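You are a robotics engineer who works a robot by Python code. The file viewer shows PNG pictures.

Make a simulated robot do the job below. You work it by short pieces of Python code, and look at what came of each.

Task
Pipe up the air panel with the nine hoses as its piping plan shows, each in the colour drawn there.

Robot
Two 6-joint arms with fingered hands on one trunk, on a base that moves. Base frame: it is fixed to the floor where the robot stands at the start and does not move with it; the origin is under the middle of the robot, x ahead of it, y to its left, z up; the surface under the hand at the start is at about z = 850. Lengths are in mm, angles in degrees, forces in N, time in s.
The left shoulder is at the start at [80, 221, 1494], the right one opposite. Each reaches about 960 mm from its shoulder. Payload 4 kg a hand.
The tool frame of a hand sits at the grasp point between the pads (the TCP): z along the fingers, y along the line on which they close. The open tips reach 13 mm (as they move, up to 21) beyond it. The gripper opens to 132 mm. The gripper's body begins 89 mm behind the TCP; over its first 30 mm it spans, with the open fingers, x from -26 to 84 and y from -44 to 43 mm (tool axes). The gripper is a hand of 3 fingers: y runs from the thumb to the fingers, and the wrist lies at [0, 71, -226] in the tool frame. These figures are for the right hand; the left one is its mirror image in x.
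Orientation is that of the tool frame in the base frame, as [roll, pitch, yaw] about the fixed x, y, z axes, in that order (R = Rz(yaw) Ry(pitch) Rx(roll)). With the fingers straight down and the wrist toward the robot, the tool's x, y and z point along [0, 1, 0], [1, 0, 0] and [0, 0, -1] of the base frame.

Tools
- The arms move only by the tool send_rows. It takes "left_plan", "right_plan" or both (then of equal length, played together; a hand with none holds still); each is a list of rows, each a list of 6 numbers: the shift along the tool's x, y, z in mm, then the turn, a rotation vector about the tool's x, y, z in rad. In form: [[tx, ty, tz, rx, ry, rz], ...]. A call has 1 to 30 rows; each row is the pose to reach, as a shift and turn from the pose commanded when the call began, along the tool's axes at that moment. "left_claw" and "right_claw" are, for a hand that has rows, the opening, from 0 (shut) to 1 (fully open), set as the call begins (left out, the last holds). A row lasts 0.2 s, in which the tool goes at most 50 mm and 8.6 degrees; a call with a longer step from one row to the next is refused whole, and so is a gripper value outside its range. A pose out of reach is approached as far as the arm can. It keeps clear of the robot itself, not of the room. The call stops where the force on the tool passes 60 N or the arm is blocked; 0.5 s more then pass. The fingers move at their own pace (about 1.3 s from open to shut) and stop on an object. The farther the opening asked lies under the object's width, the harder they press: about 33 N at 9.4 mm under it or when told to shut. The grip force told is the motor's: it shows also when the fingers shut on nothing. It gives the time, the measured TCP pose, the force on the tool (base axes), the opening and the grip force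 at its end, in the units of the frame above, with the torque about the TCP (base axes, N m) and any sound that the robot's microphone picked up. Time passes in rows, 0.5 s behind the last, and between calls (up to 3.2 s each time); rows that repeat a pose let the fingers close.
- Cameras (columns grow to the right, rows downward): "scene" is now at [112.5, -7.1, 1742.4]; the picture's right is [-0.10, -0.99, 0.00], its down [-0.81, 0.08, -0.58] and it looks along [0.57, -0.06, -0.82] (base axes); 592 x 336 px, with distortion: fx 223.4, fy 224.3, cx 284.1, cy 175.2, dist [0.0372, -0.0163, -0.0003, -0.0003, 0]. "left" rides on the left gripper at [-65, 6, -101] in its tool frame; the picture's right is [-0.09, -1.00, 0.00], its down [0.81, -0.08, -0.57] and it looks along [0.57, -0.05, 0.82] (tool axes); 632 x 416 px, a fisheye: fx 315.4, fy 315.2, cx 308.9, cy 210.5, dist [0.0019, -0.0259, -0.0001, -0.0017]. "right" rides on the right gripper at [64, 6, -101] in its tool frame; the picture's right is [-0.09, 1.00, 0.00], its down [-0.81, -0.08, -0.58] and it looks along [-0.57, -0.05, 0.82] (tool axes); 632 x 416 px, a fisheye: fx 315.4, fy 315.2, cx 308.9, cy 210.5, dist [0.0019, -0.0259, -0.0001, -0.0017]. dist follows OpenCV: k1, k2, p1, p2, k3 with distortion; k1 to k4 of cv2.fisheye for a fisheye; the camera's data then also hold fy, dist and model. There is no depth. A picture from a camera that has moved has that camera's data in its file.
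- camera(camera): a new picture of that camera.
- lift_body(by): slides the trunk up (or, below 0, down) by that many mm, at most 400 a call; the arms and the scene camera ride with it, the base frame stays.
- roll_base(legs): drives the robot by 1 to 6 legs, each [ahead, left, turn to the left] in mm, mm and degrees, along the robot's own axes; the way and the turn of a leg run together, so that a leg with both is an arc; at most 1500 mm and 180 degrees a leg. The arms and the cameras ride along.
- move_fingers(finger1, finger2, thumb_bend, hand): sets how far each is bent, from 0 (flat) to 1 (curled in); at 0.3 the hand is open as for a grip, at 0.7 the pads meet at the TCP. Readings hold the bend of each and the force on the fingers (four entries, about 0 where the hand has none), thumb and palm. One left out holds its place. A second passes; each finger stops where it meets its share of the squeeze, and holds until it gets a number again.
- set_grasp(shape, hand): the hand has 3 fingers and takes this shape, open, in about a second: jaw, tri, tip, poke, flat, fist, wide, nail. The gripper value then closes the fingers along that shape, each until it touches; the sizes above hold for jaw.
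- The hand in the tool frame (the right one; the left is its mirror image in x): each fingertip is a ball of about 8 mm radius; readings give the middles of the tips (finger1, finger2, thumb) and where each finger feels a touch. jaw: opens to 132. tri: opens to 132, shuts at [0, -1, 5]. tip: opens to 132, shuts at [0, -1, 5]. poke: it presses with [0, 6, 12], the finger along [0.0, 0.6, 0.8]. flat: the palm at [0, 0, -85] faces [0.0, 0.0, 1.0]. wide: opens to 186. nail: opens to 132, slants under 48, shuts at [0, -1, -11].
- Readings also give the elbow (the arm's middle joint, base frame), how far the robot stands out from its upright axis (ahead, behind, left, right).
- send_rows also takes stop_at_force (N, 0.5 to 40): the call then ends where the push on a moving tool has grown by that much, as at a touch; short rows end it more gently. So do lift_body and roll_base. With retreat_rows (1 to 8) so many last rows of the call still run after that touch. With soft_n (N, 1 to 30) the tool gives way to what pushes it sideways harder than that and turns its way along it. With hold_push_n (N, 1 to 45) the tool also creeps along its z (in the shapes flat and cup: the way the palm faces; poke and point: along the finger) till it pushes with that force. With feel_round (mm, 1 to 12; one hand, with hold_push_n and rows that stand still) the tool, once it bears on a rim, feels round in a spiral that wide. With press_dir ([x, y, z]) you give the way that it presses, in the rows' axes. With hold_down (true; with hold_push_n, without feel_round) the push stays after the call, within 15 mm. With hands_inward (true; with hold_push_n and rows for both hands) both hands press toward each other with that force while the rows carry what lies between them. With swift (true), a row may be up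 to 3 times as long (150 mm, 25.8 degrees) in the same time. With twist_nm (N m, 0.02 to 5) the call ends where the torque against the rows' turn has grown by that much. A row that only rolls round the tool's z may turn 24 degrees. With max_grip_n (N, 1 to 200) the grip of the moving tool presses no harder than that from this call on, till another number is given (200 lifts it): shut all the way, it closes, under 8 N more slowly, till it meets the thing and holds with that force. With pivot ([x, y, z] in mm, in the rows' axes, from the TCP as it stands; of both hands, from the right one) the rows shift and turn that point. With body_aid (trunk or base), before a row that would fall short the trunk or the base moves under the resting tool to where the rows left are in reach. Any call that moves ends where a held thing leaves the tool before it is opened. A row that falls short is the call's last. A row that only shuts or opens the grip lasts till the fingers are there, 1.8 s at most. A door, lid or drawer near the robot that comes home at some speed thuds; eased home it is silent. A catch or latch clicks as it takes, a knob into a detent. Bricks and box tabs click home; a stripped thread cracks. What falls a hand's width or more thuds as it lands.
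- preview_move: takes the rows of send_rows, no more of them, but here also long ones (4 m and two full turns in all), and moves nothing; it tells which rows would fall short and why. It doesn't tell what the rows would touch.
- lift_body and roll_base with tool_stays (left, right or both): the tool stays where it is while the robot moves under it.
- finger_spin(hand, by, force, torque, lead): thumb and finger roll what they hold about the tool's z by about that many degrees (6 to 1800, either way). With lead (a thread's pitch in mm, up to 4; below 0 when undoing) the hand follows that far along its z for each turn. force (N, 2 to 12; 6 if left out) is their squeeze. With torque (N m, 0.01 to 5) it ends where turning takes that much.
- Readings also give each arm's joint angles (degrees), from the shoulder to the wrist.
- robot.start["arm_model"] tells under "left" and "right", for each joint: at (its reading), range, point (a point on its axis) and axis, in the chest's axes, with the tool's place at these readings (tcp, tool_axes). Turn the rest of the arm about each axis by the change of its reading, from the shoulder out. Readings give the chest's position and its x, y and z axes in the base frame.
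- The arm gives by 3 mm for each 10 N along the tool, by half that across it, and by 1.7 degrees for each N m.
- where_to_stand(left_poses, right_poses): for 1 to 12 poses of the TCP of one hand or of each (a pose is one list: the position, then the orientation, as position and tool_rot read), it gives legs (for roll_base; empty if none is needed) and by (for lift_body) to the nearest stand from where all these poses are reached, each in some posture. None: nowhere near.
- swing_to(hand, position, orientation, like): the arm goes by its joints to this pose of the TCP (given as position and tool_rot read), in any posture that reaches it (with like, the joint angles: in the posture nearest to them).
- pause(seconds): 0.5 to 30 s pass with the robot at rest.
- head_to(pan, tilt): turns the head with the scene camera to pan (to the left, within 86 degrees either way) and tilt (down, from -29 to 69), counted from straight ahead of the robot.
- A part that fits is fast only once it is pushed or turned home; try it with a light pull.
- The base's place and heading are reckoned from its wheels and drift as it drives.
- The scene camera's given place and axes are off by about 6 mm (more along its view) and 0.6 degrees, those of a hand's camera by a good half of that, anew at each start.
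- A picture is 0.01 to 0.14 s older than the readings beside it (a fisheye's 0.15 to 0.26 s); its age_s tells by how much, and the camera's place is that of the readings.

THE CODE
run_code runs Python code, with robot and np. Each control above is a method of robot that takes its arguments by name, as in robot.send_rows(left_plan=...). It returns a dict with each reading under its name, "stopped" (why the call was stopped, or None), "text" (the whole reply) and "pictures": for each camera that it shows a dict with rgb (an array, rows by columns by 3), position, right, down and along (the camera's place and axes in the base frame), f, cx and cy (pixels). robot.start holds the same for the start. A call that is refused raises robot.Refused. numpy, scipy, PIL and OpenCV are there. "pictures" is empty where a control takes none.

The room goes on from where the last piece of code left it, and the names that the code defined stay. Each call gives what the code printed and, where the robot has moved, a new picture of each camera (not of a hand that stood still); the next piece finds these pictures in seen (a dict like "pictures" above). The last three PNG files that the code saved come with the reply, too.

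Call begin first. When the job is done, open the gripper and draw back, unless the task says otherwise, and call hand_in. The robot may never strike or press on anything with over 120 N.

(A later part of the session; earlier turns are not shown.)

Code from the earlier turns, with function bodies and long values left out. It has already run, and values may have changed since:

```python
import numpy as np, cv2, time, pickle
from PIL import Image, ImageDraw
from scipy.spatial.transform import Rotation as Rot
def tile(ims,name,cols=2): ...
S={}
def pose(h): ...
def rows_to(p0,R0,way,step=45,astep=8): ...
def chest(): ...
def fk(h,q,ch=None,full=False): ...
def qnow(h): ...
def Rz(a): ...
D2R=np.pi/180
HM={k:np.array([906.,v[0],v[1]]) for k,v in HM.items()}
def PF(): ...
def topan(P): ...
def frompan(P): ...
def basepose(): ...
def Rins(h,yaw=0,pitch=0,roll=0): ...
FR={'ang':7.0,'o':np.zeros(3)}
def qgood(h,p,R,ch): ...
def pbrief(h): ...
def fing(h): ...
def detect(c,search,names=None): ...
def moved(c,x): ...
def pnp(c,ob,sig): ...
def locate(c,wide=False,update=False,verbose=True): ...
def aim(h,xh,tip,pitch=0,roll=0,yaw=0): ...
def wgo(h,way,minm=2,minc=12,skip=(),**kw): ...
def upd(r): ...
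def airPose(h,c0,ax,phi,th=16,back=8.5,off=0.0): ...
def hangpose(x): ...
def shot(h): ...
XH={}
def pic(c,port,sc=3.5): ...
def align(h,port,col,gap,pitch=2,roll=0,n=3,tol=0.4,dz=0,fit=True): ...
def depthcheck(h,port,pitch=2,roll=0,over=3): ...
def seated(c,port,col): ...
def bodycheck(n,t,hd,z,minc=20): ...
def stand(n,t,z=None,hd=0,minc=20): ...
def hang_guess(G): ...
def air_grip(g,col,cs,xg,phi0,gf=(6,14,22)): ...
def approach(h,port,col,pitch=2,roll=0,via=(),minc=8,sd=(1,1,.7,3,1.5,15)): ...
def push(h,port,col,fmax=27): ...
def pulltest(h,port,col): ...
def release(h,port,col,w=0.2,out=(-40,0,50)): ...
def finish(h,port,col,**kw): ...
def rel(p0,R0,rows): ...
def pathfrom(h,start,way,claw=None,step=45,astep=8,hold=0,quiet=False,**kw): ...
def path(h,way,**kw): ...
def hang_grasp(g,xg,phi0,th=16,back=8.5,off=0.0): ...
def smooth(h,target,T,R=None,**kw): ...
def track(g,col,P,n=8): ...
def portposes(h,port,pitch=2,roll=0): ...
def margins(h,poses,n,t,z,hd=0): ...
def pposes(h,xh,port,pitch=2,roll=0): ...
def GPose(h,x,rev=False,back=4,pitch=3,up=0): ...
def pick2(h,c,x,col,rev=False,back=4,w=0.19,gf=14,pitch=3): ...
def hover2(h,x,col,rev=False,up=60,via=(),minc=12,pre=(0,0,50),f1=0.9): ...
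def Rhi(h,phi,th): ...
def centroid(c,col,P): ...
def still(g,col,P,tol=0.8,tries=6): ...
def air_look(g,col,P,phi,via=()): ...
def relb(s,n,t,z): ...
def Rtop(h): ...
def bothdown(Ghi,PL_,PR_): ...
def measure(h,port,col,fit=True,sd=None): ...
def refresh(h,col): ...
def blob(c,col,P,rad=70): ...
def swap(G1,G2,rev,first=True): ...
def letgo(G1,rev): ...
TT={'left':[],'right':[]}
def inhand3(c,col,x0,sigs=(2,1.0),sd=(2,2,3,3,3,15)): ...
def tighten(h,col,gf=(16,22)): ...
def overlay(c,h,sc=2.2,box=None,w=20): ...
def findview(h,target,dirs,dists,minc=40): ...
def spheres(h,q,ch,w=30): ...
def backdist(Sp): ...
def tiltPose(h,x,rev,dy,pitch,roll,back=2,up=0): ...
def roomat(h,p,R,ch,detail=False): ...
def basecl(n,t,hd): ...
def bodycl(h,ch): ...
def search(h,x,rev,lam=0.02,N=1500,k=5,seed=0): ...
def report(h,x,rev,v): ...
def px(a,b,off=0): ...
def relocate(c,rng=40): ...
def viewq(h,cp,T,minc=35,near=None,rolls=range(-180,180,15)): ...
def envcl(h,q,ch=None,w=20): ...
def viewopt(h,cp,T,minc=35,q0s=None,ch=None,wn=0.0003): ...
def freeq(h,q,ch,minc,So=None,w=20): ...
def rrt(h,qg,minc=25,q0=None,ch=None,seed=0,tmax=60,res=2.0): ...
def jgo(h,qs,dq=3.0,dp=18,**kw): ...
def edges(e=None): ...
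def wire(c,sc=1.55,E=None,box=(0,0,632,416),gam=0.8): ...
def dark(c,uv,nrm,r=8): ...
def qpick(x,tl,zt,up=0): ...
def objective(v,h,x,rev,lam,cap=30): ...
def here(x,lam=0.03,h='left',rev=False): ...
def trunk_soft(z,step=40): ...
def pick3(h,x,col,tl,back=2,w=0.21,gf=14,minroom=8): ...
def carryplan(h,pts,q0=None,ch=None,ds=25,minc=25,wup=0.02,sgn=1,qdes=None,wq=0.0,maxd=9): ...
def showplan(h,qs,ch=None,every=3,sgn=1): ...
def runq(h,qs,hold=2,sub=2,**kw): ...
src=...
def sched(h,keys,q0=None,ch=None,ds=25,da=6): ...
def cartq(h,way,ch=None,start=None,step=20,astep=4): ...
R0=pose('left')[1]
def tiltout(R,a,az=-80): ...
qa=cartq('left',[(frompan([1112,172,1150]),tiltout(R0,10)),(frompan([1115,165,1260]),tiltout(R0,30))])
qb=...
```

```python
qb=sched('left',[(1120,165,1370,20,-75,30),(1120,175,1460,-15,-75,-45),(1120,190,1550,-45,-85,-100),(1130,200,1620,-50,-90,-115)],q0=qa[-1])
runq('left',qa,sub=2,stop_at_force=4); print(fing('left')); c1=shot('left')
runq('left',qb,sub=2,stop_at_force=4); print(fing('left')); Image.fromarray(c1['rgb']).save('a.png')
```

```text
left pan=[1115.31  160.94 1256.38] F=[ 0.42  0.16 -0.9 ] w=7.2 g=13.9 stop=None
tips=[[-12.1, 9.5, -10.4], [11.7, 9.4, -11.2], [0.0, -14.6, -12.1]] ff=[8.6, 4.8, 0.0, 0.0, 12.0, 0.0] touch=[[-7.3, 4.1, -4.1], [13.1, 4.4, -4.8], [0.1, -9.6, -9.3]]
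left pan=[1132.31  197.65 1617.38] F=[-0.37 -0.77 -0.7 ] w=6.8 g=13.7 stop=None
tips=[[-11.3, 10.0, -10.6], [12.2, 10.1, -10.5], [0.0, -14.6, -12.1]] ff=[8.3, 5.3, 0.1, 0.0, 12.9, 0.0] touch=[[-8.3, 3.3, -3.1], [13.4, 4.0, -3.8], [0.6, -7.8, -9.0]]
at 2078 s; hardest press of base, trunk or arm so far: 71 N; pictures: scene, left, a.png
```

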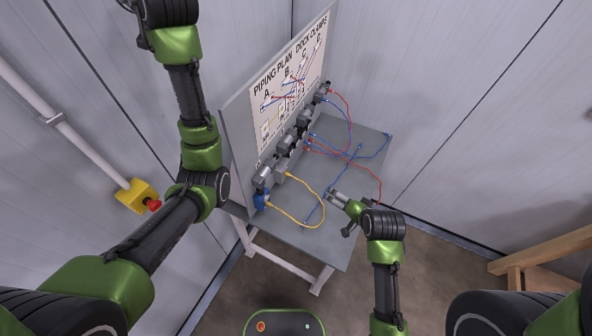

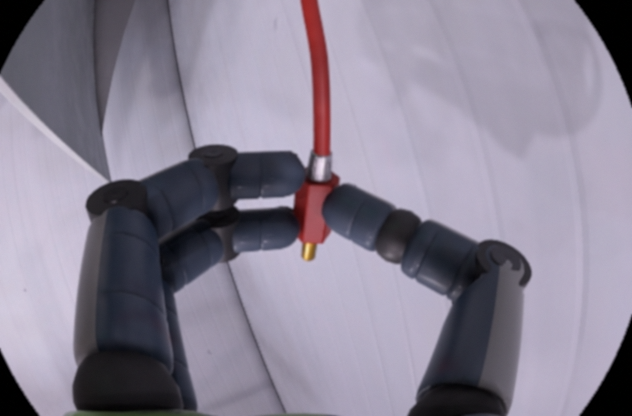

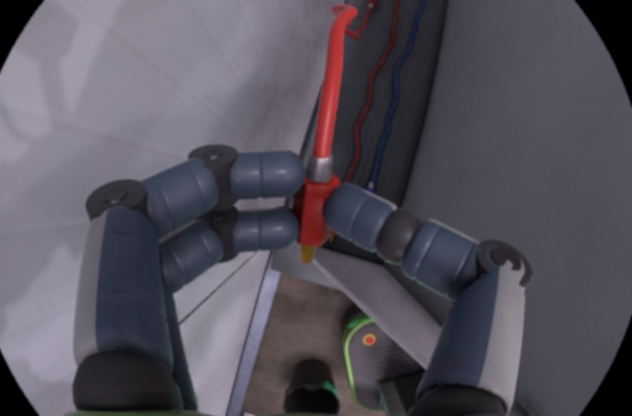

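```python
qc=sched('left',[(1135,325,1620,-50,-98,-118)]); showplan('left',qc,every=10); runq('left',qc,sub=3,stop_at_force=4)
upd(robot.head_to(pan=12,tilt=50))
```

```text
[1131.  227. 1620.] [  -5.   49.  121.  -50.  -92. -116.] fwd [-0.05 -0.56  0.83] 58 wall
[1135.  325. 1620.] [   0.   45.  136.  -50.  -98. -118.] fwd [ 0.02 -0.47  0.88] 58 wall
least (np.float64(58.107626770495926), 'wall', 16) 5
left pan=[1138.07  320.23 1616.98] F=[-0.33  0.73 -0.3 ] w=6.8 g=13.6 stop=None
at 2084 s; hardest press of base, trunk or arm so far: 71 N; pictures: scene, left
```

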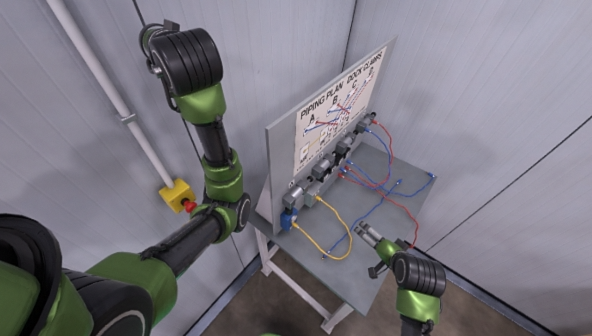

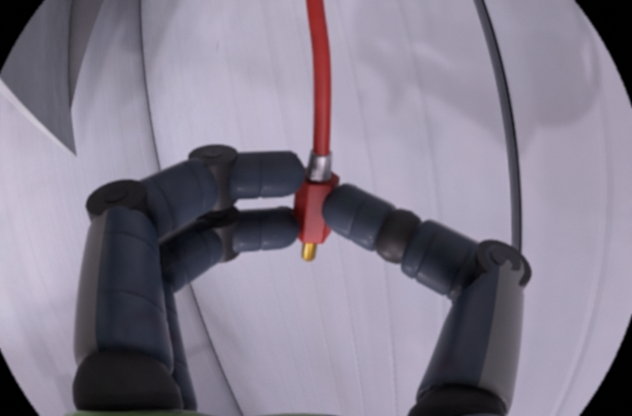

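```python
def base_soft(n,t,f=4):
    bodycheck(n,t,basepose()[2],S['chest position'][2],15)
    x,y,h0=S['robot x, y, heading']; d=frompan([n,t,0])[:2]-[x,y]; a=h0*D2R
    r=upd(robot.roll_base(legs=[[float(d[0]*np.cos(a)+d[1]*np.sin(a)),float(-d[0]*np.sin(a)+d[1]*np.cos(a)),0]],stop_at_force=f)); print('base',r['stopped'],basepose(),pbrief('left'))
    if r['stopped']: raise RuntimeError(r['stopped'])
base_soft(500,730); base_soft(230,730)
```

```text
base None [499.25 727.83 -62.01] left pan=[1073.45  349.42 1618.98] F=[ 0.68 -0.26 -1.  ] w=6.8 g=14.2 stop=None
base None [226.02 732.17 -62.31] left pan=[ 802.38  351.05 1617.28] F=[ 0.09  1.   -0.2 ] w=6.8 g=13.9 stop=None
at 2092 s; hardest press of base, trunk or arm so far: 71 N; pictures: scene, right, left
```

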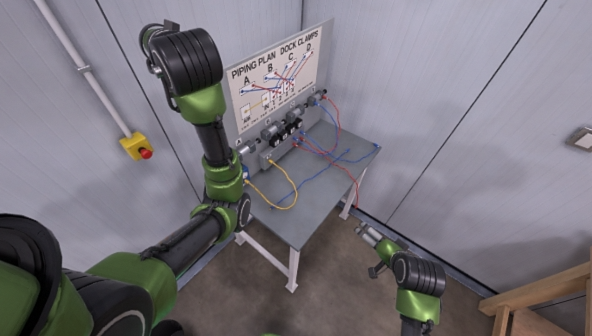

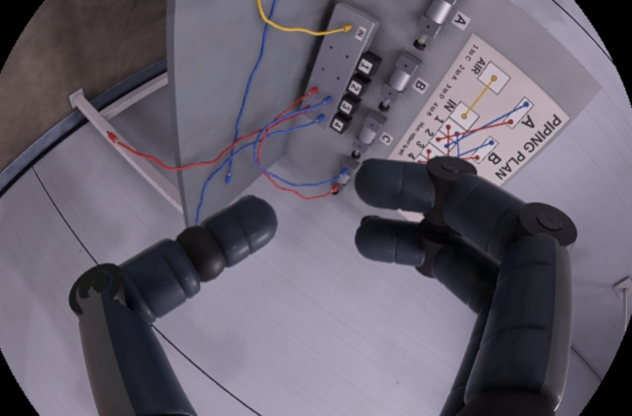

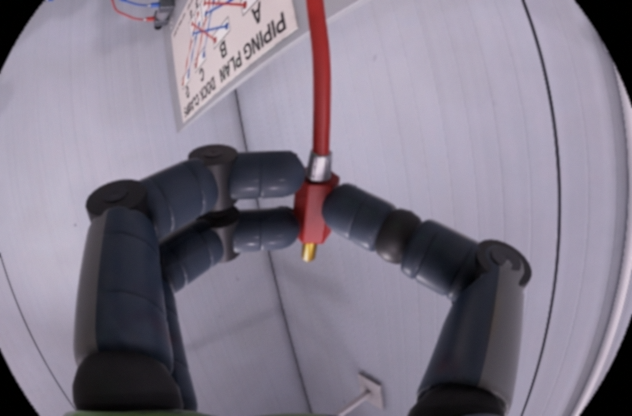

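```python
QTOP=np.array([-36.2,44.8,138.7,-54.5,-106.8,-123.2])
def turn_soft(hd):
    b=basepose(); bodycheck(b[0],b[1],hd,S['chest position'][2],15)
    r=upd(robot.roll_base(legs=[[0,0,float(hd-b[2])]],stop_at_force=5)); print('base',r['stopped'],basepose())
    if r['stopped']: raise RuntimeError(r['stopped'])
base_soft(130,730); turn_soft(0)
jgo('left',[QTOP],dq=2,dp=15)
base_soft(130,-60)
upd(robot.head_to(pan=0,tilt=58))
```

```text
base None [130.18 728.46 -63.01] left pan=[ 703.52  349.32 1617.18] F=[-0.51 -0.05  0.  ] w=6.8 g=14.3 stop=None
base None [130.17 728.36   2.09]
base None [131.21 -39.81   1.69] left pan=[ 669.07   -0.9  1586.98] F=[ 0.03  0.3  -1.3 ] w=6.8 g=13.9 stop=None
at 2129 s; hardest press of base, trunk or arm so far: 71 N; pictures: scene, right, left
```

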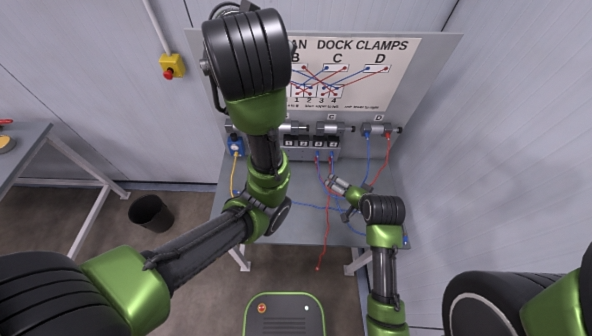

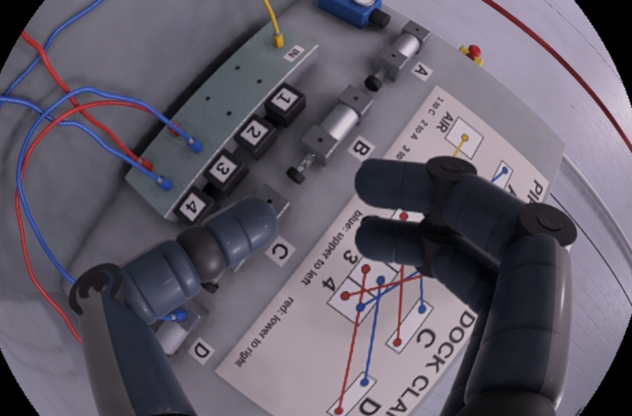

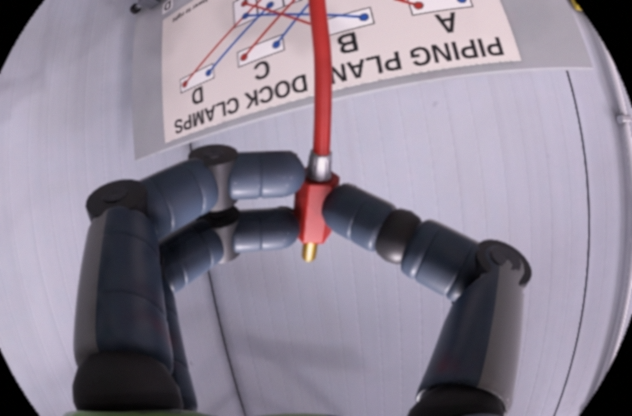

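```python
c=shot('right'); c2=relocate(c,48); print(basepose())
if c2 is not None:
    stand(130,-60)
    upd(robot.pause(seconds=30))
    P=topan(pose('left')[0])+[-40,22,-598]; print(P)
    cs,xg,e=air_look('right','red',P,35,via=[(600,-200,1090)])
```

```text
coarse (np.int64(8), array([ -5.48, -10.34,   0.36,  -0.03,  -0.04,   0.59]))
locate ['AR', 'BL', 'BR', 'CL', '1U', '2U', '1L', '2L'] x [ 0.01 -0.04  0.36 -0.03 -0.04  0.01] err 0.24
[123.26 -54.56   2.28]
base None [126.33 -58.82   0.38]
[629.06 -12.31 988.18]
  swing px 0.1
locate ['1U', '2U', '1L', '2L'] x [ 1.56  1.06  0.33 -0.01 -0.06 -0.03] err 0.11
locate ['1U', '2U', '1L', '2L'] x [-0.5   0.66 -0.23 -0.01  0.04  0.11] err 0.07
hang [643.67  -2.79 989.68   0.79  -0.68  49.36] 0.05
at 2176 s; hardest press of base, trunk or arm so far: 71 N; pictures: scene, right, left, a.png
```

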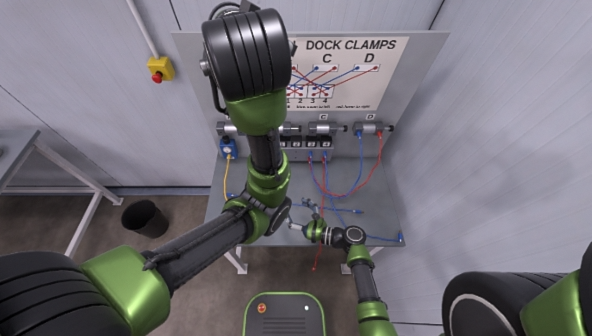

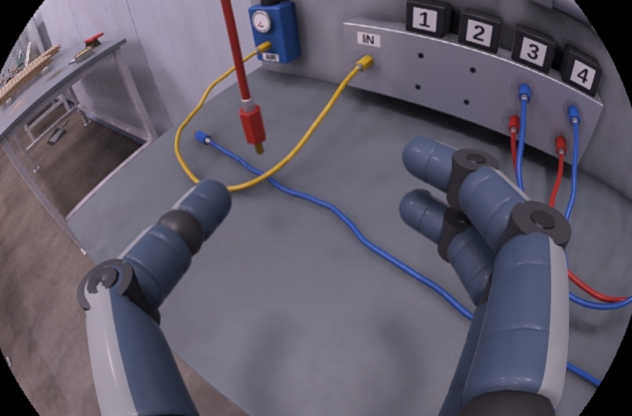

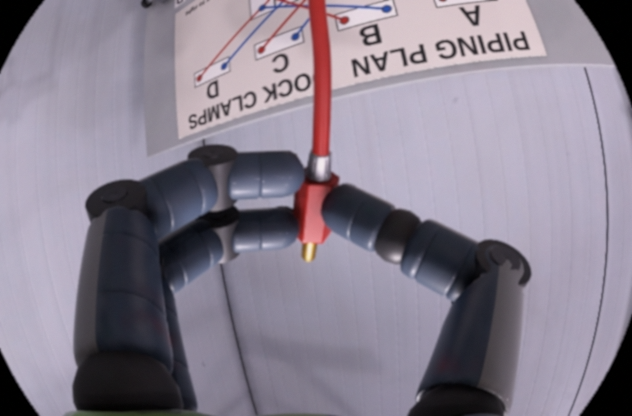

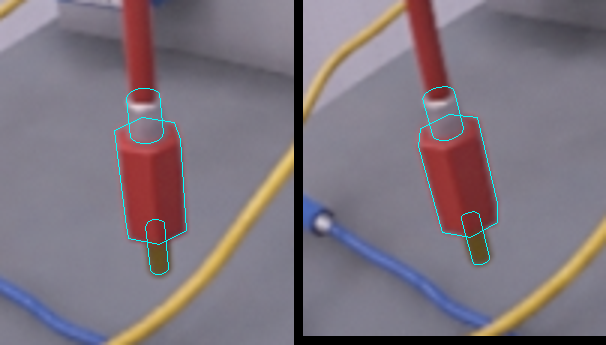

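```python
im=air_grip('right','red',cs,xg,35,gf=(6,11)); im.save('b.png')
assert abs(XH['right'][3])<12 and S['right_grip_width']>6
swap('left','right',False); TT['right'].clear(); refresh('right','red'); print(fing('left'))
letgo('left',False)
```

```text
phi 41 [-14.  -3.  72.  88. -66.  -9.] 49
margin (42.5, array([ 588.,  -80., 1019.]), array([ -3., -16.,  90.,  84., -72.,  -5.])) clear (133, 'table', 49, array([640.,  -6., 997.])) jump 5
  [643.58  -2.59 988.89   0.53  -0.21  49.66] 0.149
  [643.93  -1.55 988.95   0.78  -0.17  50.2 ] 0.143 off [ 0.13 -1.64 -0.73]
  [644.58  -0.93 988.97   0.77  -0.47  50.44] 0.144 off [ 0.83 -0.93 -0.17]
  [644.58  -1.28 988.17   0.68  -0.36  50.67] 0.138 off [-0.27  0.6   0.74]
  grip 6 [  5.68   0.11  -6.37  -5.27 -17.7   29.76] 0.144
  grip 11 [  5.62   0.51  -6.23  -5.13 -18.56  29.34] 0.149
right pan=[641.19  -4.25 995.68] F=[ 0.11  0.09 -0.3 ] w=7.0 g=10.6 stop=None tips=[[11.6, 12.4, 4.8], [-11.6, 13.0, 6.3], [0.1, -12.3, 3.9]] ff=[4.7, 6.4, 0.0, 0.0, 11.8, 0.0] touch=[[11.2, 6.1, 4.6], [-10.8, 7.5, 6.1], [-0.5, -6.8, 3.9]]
left pan=[ 650.47   92.82 1087.98] F=[ 0.11  0.09 -1.  ] w=6.4 g=13.6 stop=None right pan=[ 673.11  -81.89 1587.98] F=[ 0.33 -0.93  0.  ] w=6.9 g=10.8 stop=None
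right xh [  6.48   0.62  -6.23  -6.8  -20.68  28.25] 0.175 [[11.0, 7.3, 3.8], [-10.4, 6.9, 6.1], [-0.9, -6.1, 4.5]]
tips=[[-11.3, 10.0, -10.6], [11.3, 9.2, -9.7], [-0.2, -14.6, -12.7]] ff=[8.1, 4.4, 0.1, 0.0, 12.4, 0.0] touch=[[-8.3, 3.7, -4.0], [13.3, 4.5, -2.7], [-0.7, -7.8, -9.1]]
at 2232 s; hardest press of base, trunk or arm so far: 71 N; pictures: scene, right, left, b.png
```

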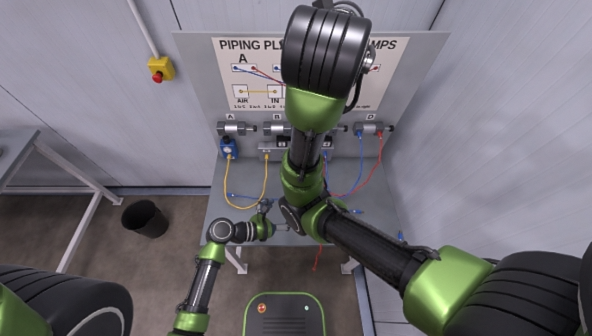

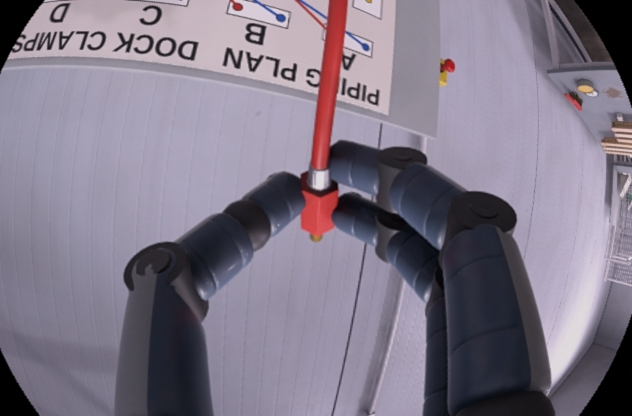

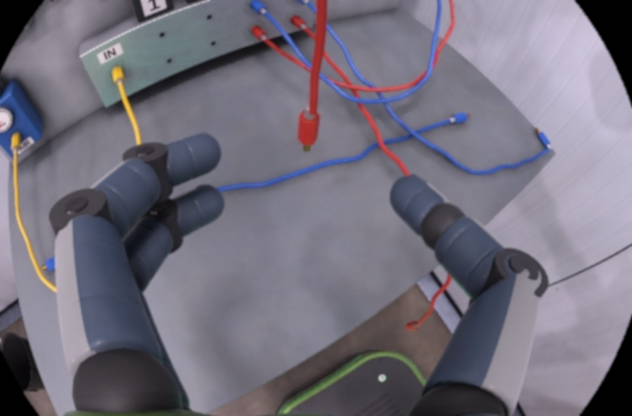

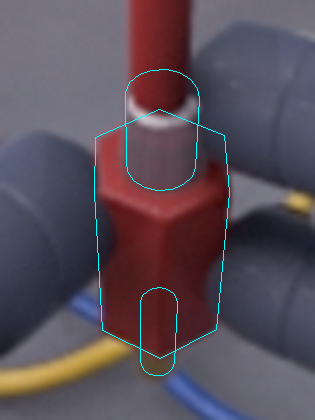

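```python
src='''
OFF=0.7
def hang_grasp(g,xg,phi0,th=16,back=8.5,off=None):
    c0,Rp=hangpose(xg); Rp=PF().T@Rp; az=np.degrees(np.arctan2(Rp[1,1],Rp[0,1]))
    phi=az+60*np.round((phi0-az)/60); lo,hi=(22,58) if g=='right' else (-58,-22); phi=float(np.clip(phi,lo,hi))
    return airPose(g,xg[:3],Rp[:,0],phi,th,back,OFF if off is None else off),phi
'''
open('lib50.py','w').write(src); exec(src)
upd(robot.pause(seconds=20))
cs,xg,e=air_look('left','red',np.array([632,-102,993.]),-35)
assert e<0.17
im=air_grip('left','red',cs,xg,-40,gf=(6,11)); im.save('b.png')
```

```text
swing px 0.1
locate ['1U', '2U', '1L', '2L'] x [-1.63  1.17  0.04 -0.02 -0.01 -0.1 ] err 0.1
locate ['1U', '2U', '1L', '2L'] x [-0.93 -2.46 -0.11 -0.01  0.02  0.23] err 0.04
hang [ 628.05 -104.36  995.5    -1.71    1.63   -5.15] 0.123
phi -25 [-23. -11.  82.  95. -43.  -5.] 31
margin (30.2, array([ 625., -103., 1003.]), array([-24., -12.,  83.,  95., -42.,  -5.])) clear (143, 'table', 49, array([ 625., -103., 1003.])) jump 11
  [ 627.72 -105.06  994.72   -0.86    0.86  -16.51] 0.081
  [ 628.78 -105.4   994.66   -0.68    1.36  -20.02] 0.081 off [0.95 0.72 0.51]
  [ 629.16 -105.91  994.15   -0.44    1.5   -22.6 ] 0.076 off [ 0.75 -0.04  0.56]
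  [ 629.66 -105.96  994.14   -0.49    1.71  -23.6 ] 0.075 off [ 0.15 -0.63  0.94]
  grip 6 [  6.58   0.67  -6.49   4.45 -15.06  20.26] 0.07
  grip 11 [  6.69   0.63  -6.63   4.53 -15.81  21.49] 0.062
left pan=[ 625.97 -103.71 1001.08] F=[-0.78  0.27  0.7 ] w=7.5 g=11.3 stop=None tips=[[-12.3, 9.6, 6.2], [11.8, 11.4, 4.7], [0.5, -13.6, 4.0]] ff=[5.0, 5.3, 0.1, 0.0, 11.3, 0.0] touch=[[-9.6, 5.4, 4.2], [11.0, 6.2, 6.3], [0.2, -8.2, 4.2]]
at 2275 s; hardest press of base, trunk or arm so far: 71 N; pictures: scene, left, a.png, b.png
```

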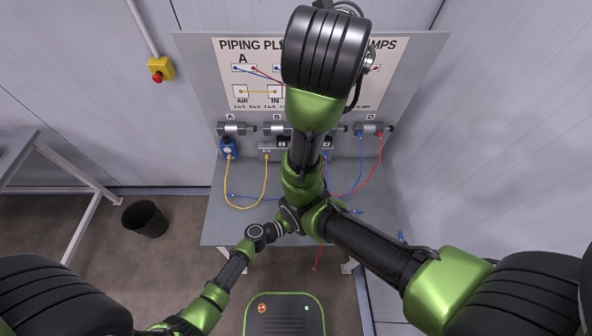

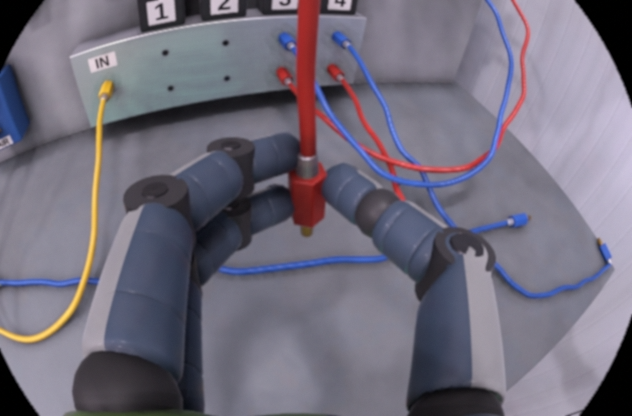

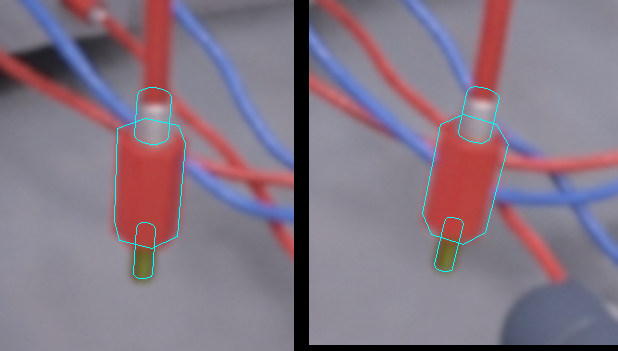

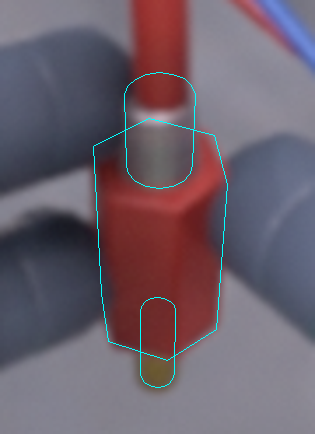

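```python
bothdown('right',(680,150,1120),(680,-190,1090))
TT['left'].clear(); refresh('left','red'); refresh('right','red')
for n,t,z in[(200,0,1500),(200,60,1500),(190,40,1520),(200,120,1520),(180,120,1500)]: print(n,t,z,'2L',margins('right',portposes('right','2L',2,-10),n,t,z))
for n,t,z in[(150,40,1580),(150,-60,1580),(120,-60,1580),(180,-100,1580)]: print(n,t,z,'AR',margins('left',portposes('left','AR'),n,t,z))
```

```text
left xh [  5.85   0.69  -5.41   3.88 -17.18  16.96] 0.062 [[-10.3, 4.9, 4.5], [12.0, 5.8, 7.0], [-0.3, -8.0, 3.7]]
right xh [  6.29   0.69  -6.24  -6.62 -21.87  28.44] 0.126 [[10.7, 6.6, 3.0], [-11.0, 6.5, 6.4], [-0.2, -4.4, 3.7]]
200 0 1500 2L [(33, 32.0), (29, 74.5), (24, 102.2), (14, 162.1)]
200 60 1500 2L [(37, 32.1), (33, 74.6), (29, 102.3), (20, 162.2)]
190 40 1520 2L [(35, 32.1), (35, 74.6), (29, 102.3), (20, 162.2)]
200 120 1520 2L [(44, 32.1), (41, 74.8), (36, 102.3), (28, 162.3)]
180 120 1500 2L [(43, 32.1), (40, 74.8), (35, 102.3), (27, 162.3)]
150 40 1580 AR [(25, 58.9), (20, 99.8), (14, 134.9), (3, 194.9)]
150 -60 1580 AR [(29, 59.0), (25, 99.9), (19, 135.0), (9, 195.0)]
120 -60 1580 AR [(33, 59.0), (27, 99.9), (21, 135.0), (11, 195.0)]
180 -100 1580 AR [(28, 59.0), (25, 99.9), (20, 135.0), (10, 195.0)]
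at 2291 s; hardest press of base, trunk or arm so far: 71 N; pictures: scene, right, left
```

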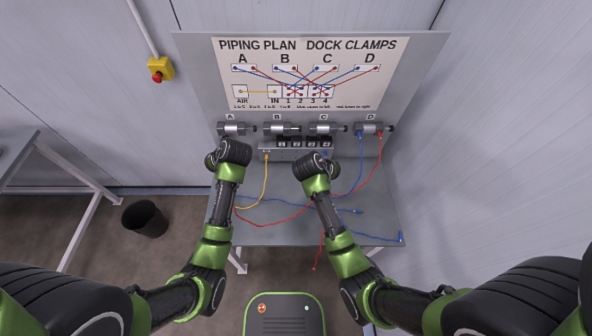

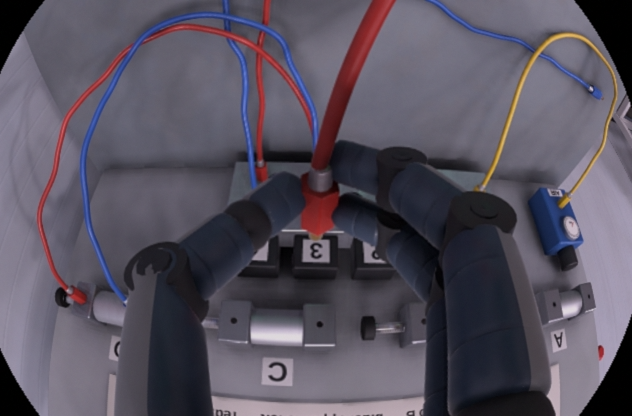

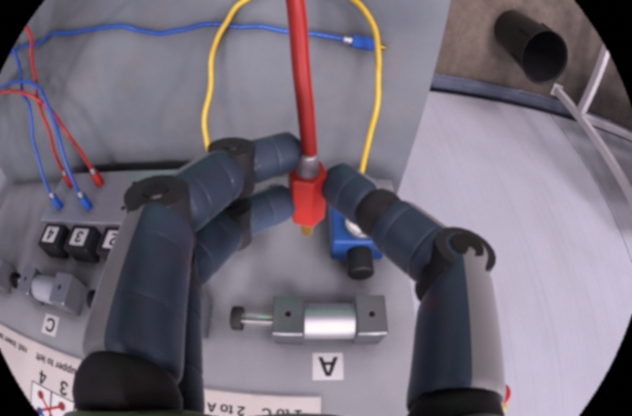

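```python
stand(190,25,1510)
h='right'; tighten(h,'red')
ims=approach(h,'2L','red',roll=-10,via=[aim(h,XH[h],HM['2L']+[-95,10,75],2,-10)]); tile(ims,'a.png')
```

```text
base None [187.62  23.8   -0.25]
right xh [  6.61   0.95  -6.09  -7.1  -22.85  27.81] 0.143 [[9.4, 7.2, 3.8], [-11.5, 8.3, 4.9], [-0.2, -4.6, 3.3]]
depth: q [-20.  30.  47. -59. -77. -55.] margin 35 room (34.0, 'parts', 49)
locate: no holes
  align 2L: err=[-14.76   1.44  -3.58] yaw/pitch=[-0.55  1.19] xh=[  6.5    1.06  -5.77  -7.63 -23.7   27.53] e=0.13 holes=['2U', '2L']
  align 2L: err=[ 0.03 -1.97  1.16] yaw/pitch=[-0.36  1.85] xh=[  6.34   1.05  -5.58  -7.76 -23.8   28.15] e=0.13 holes=['2U', '2L']
  align 2L: err=[-11.05  -1.97   1.2 ] yaw/pitch=[-0.39  1.81] xh=[  6.27   1.06  -5.47  -7.78 -23.85  28.3 ] e=0.12 holes=['2U', '2L']
  align 2L: err=[-0.33  0.4   0.32] yaw/pitch=[0.06 2.41] xh=[  6.2    1.08  -5.39  -8.01 -23.68  28.02] e=0.13 holes=['2U']
at 2305 s; hardest press of base, trunk or arm so far: 71 N; pictures: scene, right, left, a.png
```

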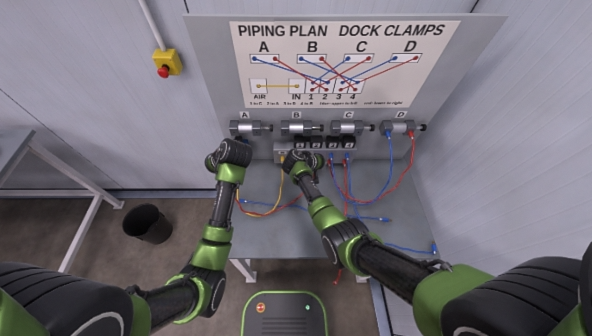

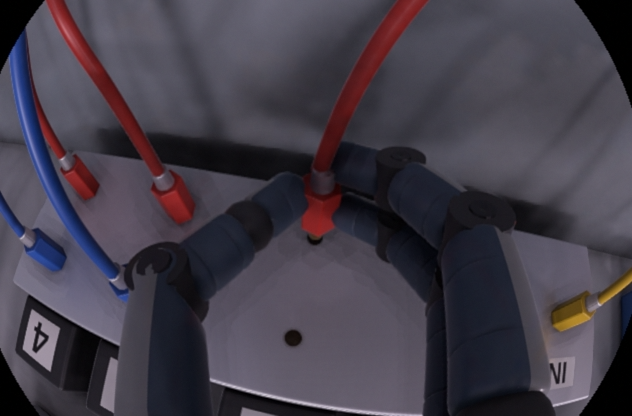

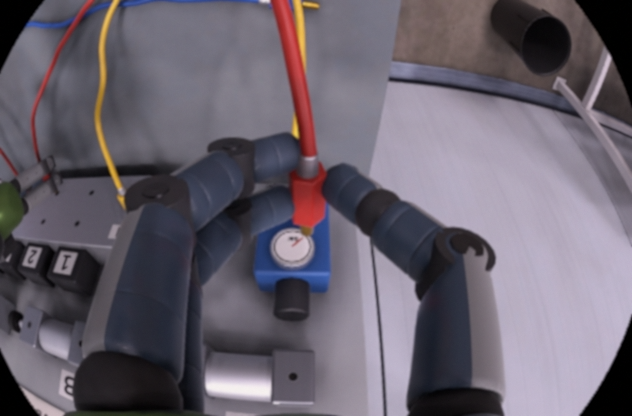

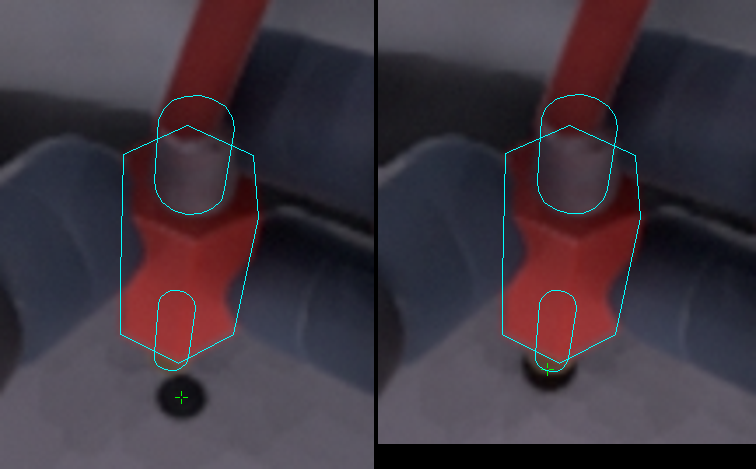

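```python
ok=finish('right','2L','red'); print(ok)
```

```text
tip=[-1.35 -0.11  1.73] F=[-0.44  0.74  0.3 ] g=21.9 ff=[8.9, 13.1, 0.0, 0.1, 22.3, 0.1] 
  tip=[ 0.47 -0.03  0.66] F=[-3.45  0.69 -0.5 ] g=22.2 ff=[9.5, 13.7, 0.1, 0.0, 22.7, 0.1] 
  tip=[ 1.75  0.11 -0.08] F=[-6.81  1.37  0.6 ] g=22.0 ff=[10.1, 13.4, 0.1, 0.0, 23.9, 0.0] 
  tip=[5.89 0.34 0.14] F=[-8.92  0.14  1.8 ] g=22.3 ff=[10.1, 13.4, 0.0, 0.0, 24.6, 0.0] 
  tip=[ 6.44 -0.07  0.34] F=[-13.74   1.24   2.7 ] g=22.2 ff=[10.8, 13.9, 0.0, 0.1, 24.7, 0.1] 
  tip=[ 6.91 -0.15 -0.13] F=[-21.55   0.28   3.3 ] g=21.7 ff=[12.6, 14.2, 0.0, 0.0, 27.1, 0.0] 
  tip=[ 9.07 -0.27 -0.07] F=[-26.57  -2.21   4.6 ] g=21.9 ff=[13.9, 14.1, 0.1, 0.0, 28.6, 0.0] 
  >> heard: snap
  tip=[13.55 -0.57  0.06] F=[-25.35  -2.01   5.2 ] g=21.9 ff=[13.6, 14.3, 0.0, 0.0, 27.9, 0.0] 
  tip=[12.77 -0.58  0.31] F=[-15.39  -1.63   4.3 ] g=22.2 ff=[11.6, 14.4, 0.0, 0.0, 26.3, 0.0] 
  tip=[12.09 -0.15  0.89] F=[-0.67 -3.26  3.  ] g=22.3 ff=[9.5, 13.1, 0.1, 0.0, 26.1, 0.0] 
  tip=[11.21 -0.08  1.28] F=[ 5.09 -1.53  1.6 ] g=22.1 ff=[9.0, 13.1, 0.0, 0.0, 24.2, 0.0] 
pull 5.1 depth 11.2 NOT HELD
  tip=[11.31 -0.13  1.23] F=[ 2.28 -0.39  2.7 ] g=21.6 ff=[9.3, 13.2, 0.1, 0.0, 24.3, 0.1] 
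True
at 2323 s; hardest press of base, trunk or arm so far: 71 N; pictures: scene, right, a.png
```

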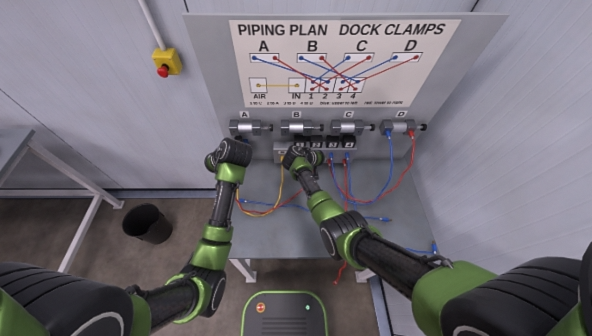

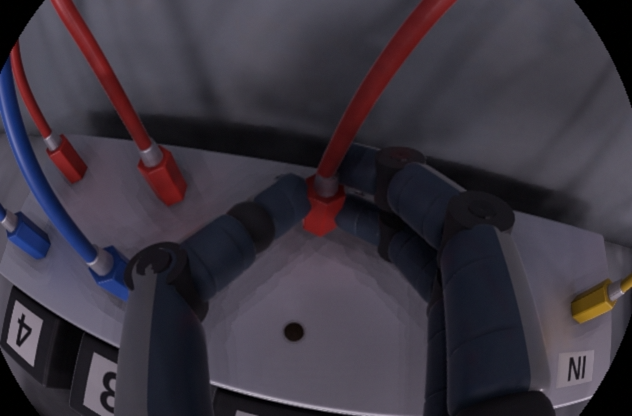

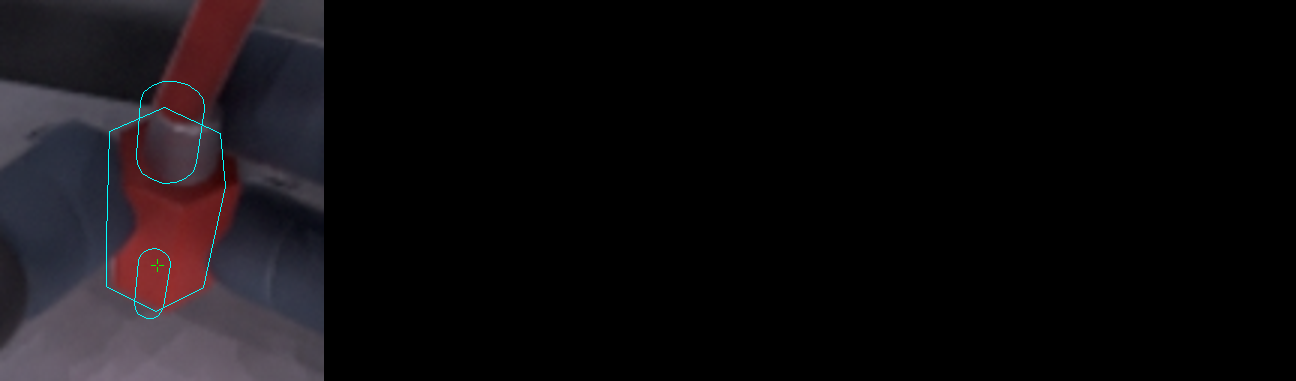

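```python
im=release('right','2L','red')
c=shot('right'); c2=locate(c,wide=True,update=True) or c
ims=[seated(c2,p_,col) for p_,col in(('2L','red'),('3L','red'))]; tile(ims,'a.png')
```

```text
seat 2L (array([-0.14, 75.57]), 0.1865702765556554)
locate: no holes
seat 2L (array([-1.74, 80.38]), 0.3097496981940005)
seat 3L (array([-0.36, -6.26]), 0.23195103650380647)
at 2329 s; hardest press of base, trunk or arm so far: 71 N; pictures: scene, right, a.png
```

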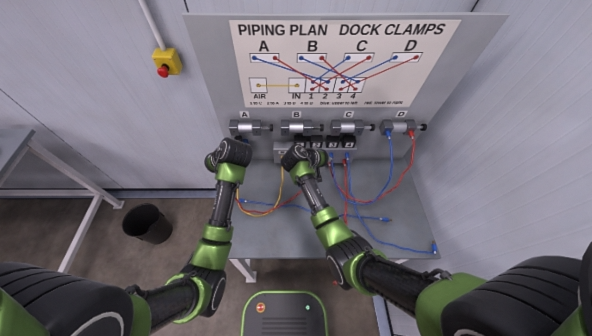

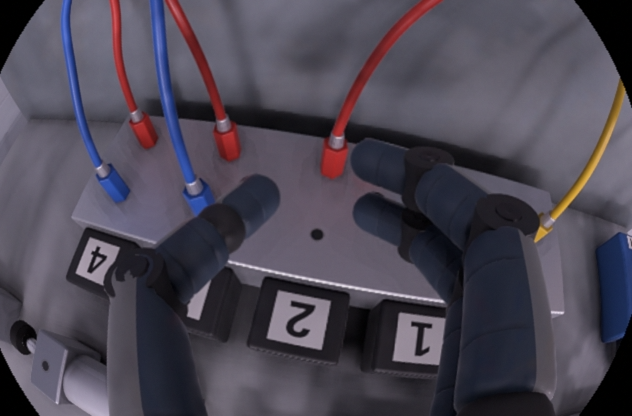

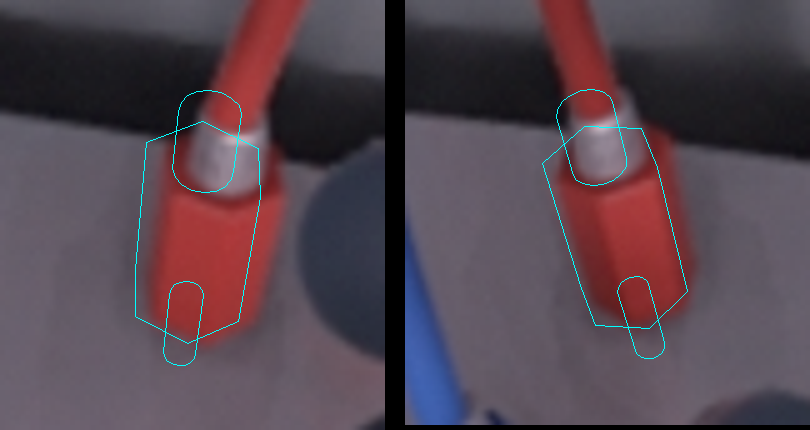

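```python
src='''
def locate_few(c,update=True,rng=9):
    sig=[8,8,.6,.12,.12,.4]; best=None
    for dx,dy in [(0,0)]+[(a,b) for a in(-rng,-rng/2,0,rng/2,rng) for b in(-rng,-rng/2,0,rng/2,rng)]:
        ob=detect(moved(c,np.r_[dx,dy,0,0,0,0]),9)
        if not ob: continue
        x,e=pnp(c,ob,sig); ob=detect(moved(c,x),3)
        if not ob: continue
        x,e=pnp(c,ob,sig)
        if e.max()>1: continue
        sc=len(ob)-0.02*np.linalg.norm(x[:2])
        if best is None or sc>best[0]: best=(sc,x,e,ob)
        if len(ob)>=4: break
    if best is None: print('locate: no holes'); return None
    _,x,e,ob=best; print('locate_few',list(ob),'x',x,'err',round(float(e.max()),2)); d=moved(c,x)
    if update:
        Rd=Rz(x[5]*D2R); piv=c['tp']; FR['o']=piv+Rd.T@(FR['o']-piv-np.r_[x[:2],0]); FR['ang']-=x[5]; d=moved(c,np.r_[0,0,x[2:5],0])
    d['ob']=ob; return d
def approach(h,port,col,pitch=2,roll=0,via=(),minc=8):
    assert depthcheck(h,port,pitch,roll)
    p,R=aim(h,XH[h],HM[port]+[-30,0,0],pitch,roll)
    wgo(h,list(via)+[(p-PF()@[25,0,-12],R),(p,R)],step=20,astep=5,hold=3,minc=minc,quiet=True)
    c=locate_few(shot(h)); assert c is not None and port in c['ob']
    c=align(h,port,col,16,pitch,roll,n=1); locate_few(shot(h),rng=2); a=pic(c,port)
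    c=align(h,port,col,5,pitch,roll,n=2,tol=0.7); return [a,pic(c,port)]
'''
open('lib51.py','w').write(src); exec(src)
p,R=pose('right'); wgo('right',[(frompan([790,-125,1040]),R),(frompan([740,-200,1100]),Rins('right',10,20))],step=30,quiet=True)
stand(150,-40,1580)
h='left'; tighten(h,'red')
ims=approach(h,'AR','red',via=[aim(h,XH[h],HM['AR']+[-100,10,30],2,0)]); tile(ims,'a.png')
```

```text
base None [151.76 -37.05   0.45]
left xh [  5.97   0.52  -5.44   4.15 -16.83  19.95] 0.064 [[-11.1, 5.1, 4.3], [11.0, 6.5, 6.4], [0.1, -7.5, 3.9]]
depth: q [-12.  35.  64. -44. -87. -78.] margin 28 room (57.9, 'panel', 49)
locate_few ['AR', 'BR', '1U', '2U', '1L'] x [-0.64 -0.87  0.53  0.01 -0.02  0.14] err 0.17
  align AR: err=[-14.98  -0.98  -0.98] yaw/pitch=[0.14 1.5 ] xh=[  6.07   0.43  -5.66   4.05 -17.19  21.79] e=0.06 holes=['AR', 'BR', '1U', '2U', '1L']
  align AR: err=[ 0.22 -0.09  0.11] yaw/pitch=[0.17 2.16] xh=[  6.22   0.44  -5.81   4.15 -16.99  21.37] e=0.07 holes=['AR', 'BR', '1U']
locate_few ['AR', 'BR', '1U'] x [ 0.04 -0.23  0.26  0.04 -0.03 -0.06] err 0.12
  align AR: err=[-10.6   -0.09   0.06] yaw/pitch=[0.13 2.27] xh=[  6.29   0.45  -5.89   4.13 -16.88  21.45] e=0.07 holes=['AR', 'BR', '1U']
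  align AR: err=[0.57 0.25 2.03] yaw/pitch=[-0.21  2.87] xh=[  6.34   0.51  -5.82   4.15 -16.27  20.72] e=0.07 holes=['BL', '1U']
  align AR: err=[-0.1   0.25 -0.67] yaw/pitch=[0.32 1.99] xh=[  6.27   0.49  -5.77   4.23 -16.38  20.84] e=0.07 holes=['BL', '1U']
at 2342 s; hardest press of base, trunk or arm so far: 71 N; pictures: scene, right, left, a.png
```

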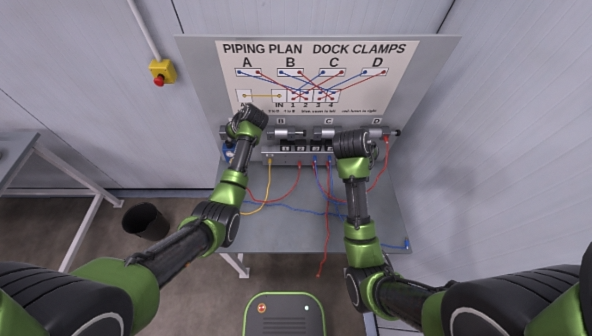

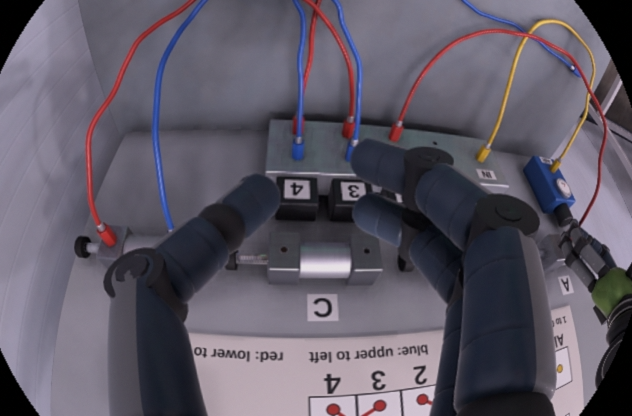

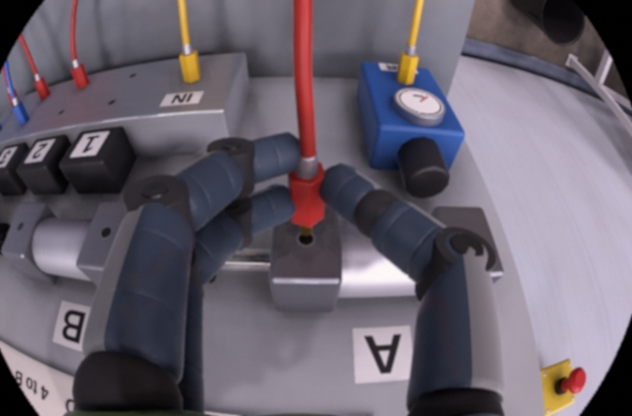

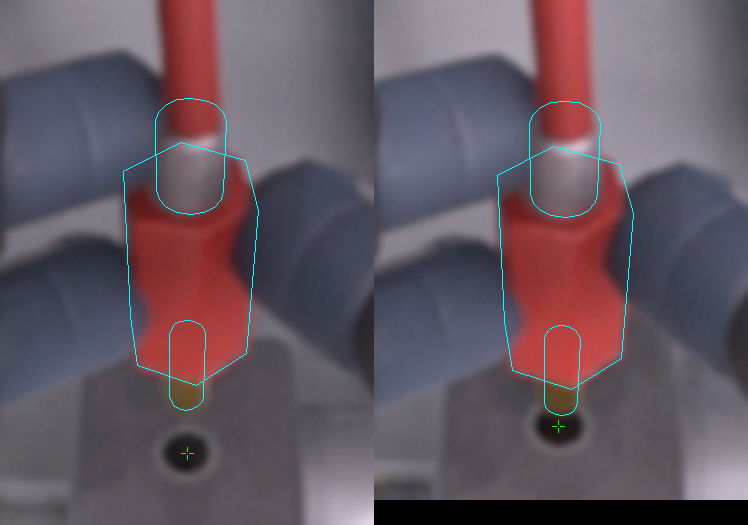

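```python
ok=finish('left','AR','red'); print(ok)
```

```text
tip=[-2.56 -0.05 -0.36] F=[-2.72 -0.18 -0.9 ] g=22.4 ff=[9.7, 10.6, 0.0, 0.0, 21.3, 0.1] 
  tip=[-2.48 -0.05 -0.62] F=[-2.37 -0.81 -0.1 ] g=21.8 ff=[9.9, 11.3, 0.0, 0.0, 21.7, 0.1] STOP
  tip=[-2.61  0.09 -0.59] F=[-3.   -1.16 -0.2 ] g=22.4 ff=[9.9, 11.1, 0.0, 0.0, 21.6, 0.0] STOP
  tip=[-2.24  0.13 -0.77] F=[-5.48 -0.76 -0.8 ] g=22.3 ff=[10.1, 11.7, 0.1, 0.0, 21.6, 0.0] 
  tip=[-1.99 -0.29 -1.8 ] F=[-6.46 -0.48  2.2 ] g=22.4 ff=[10.3, 12.1, 0.0, 0.0, 22.6, 0.1] STOP
  tip=[-1.69 -0.38 -0.6 ] F=[-8.77 -0.49  0.6 ] g=22.0 ff=[10.5, 11.3, 0.1, 0.1, 22.4, 0.1] 
  tip=[-1.6  -0.09 -0.91] F=[-8.76 -0.39  0.6 ] g=22.0 ff=[10.7, 12.0, 0.0, 0.1, 22.1, 0.0] 
  tip=[-1.73  0.16  0.01] F=[-11.5   -0.77  -0.2 ] g=21.5 ff=[11.2, 11.3, 0.0, 0.0, 22.3, 0.0] 
  tip=[-1.51  0.15  0.01] F=[-13.76  -0.18  -0.1 ] g=21.3 ff=[11.9, 11.4, 0.1, 0.0, 22.8, 0.0] 
  tip=[-1.49  0.09 -0.32] F=[-16.59   0.85   0.9 ] g=22.2 ff=[12.4, 11.8, 0.1, 0.0, 23.2, 0.0] 
does not enter
False
at 2356 s; hardest press of base, trunk or arm so far: 71 N; pictures: scene, left, a.png
```

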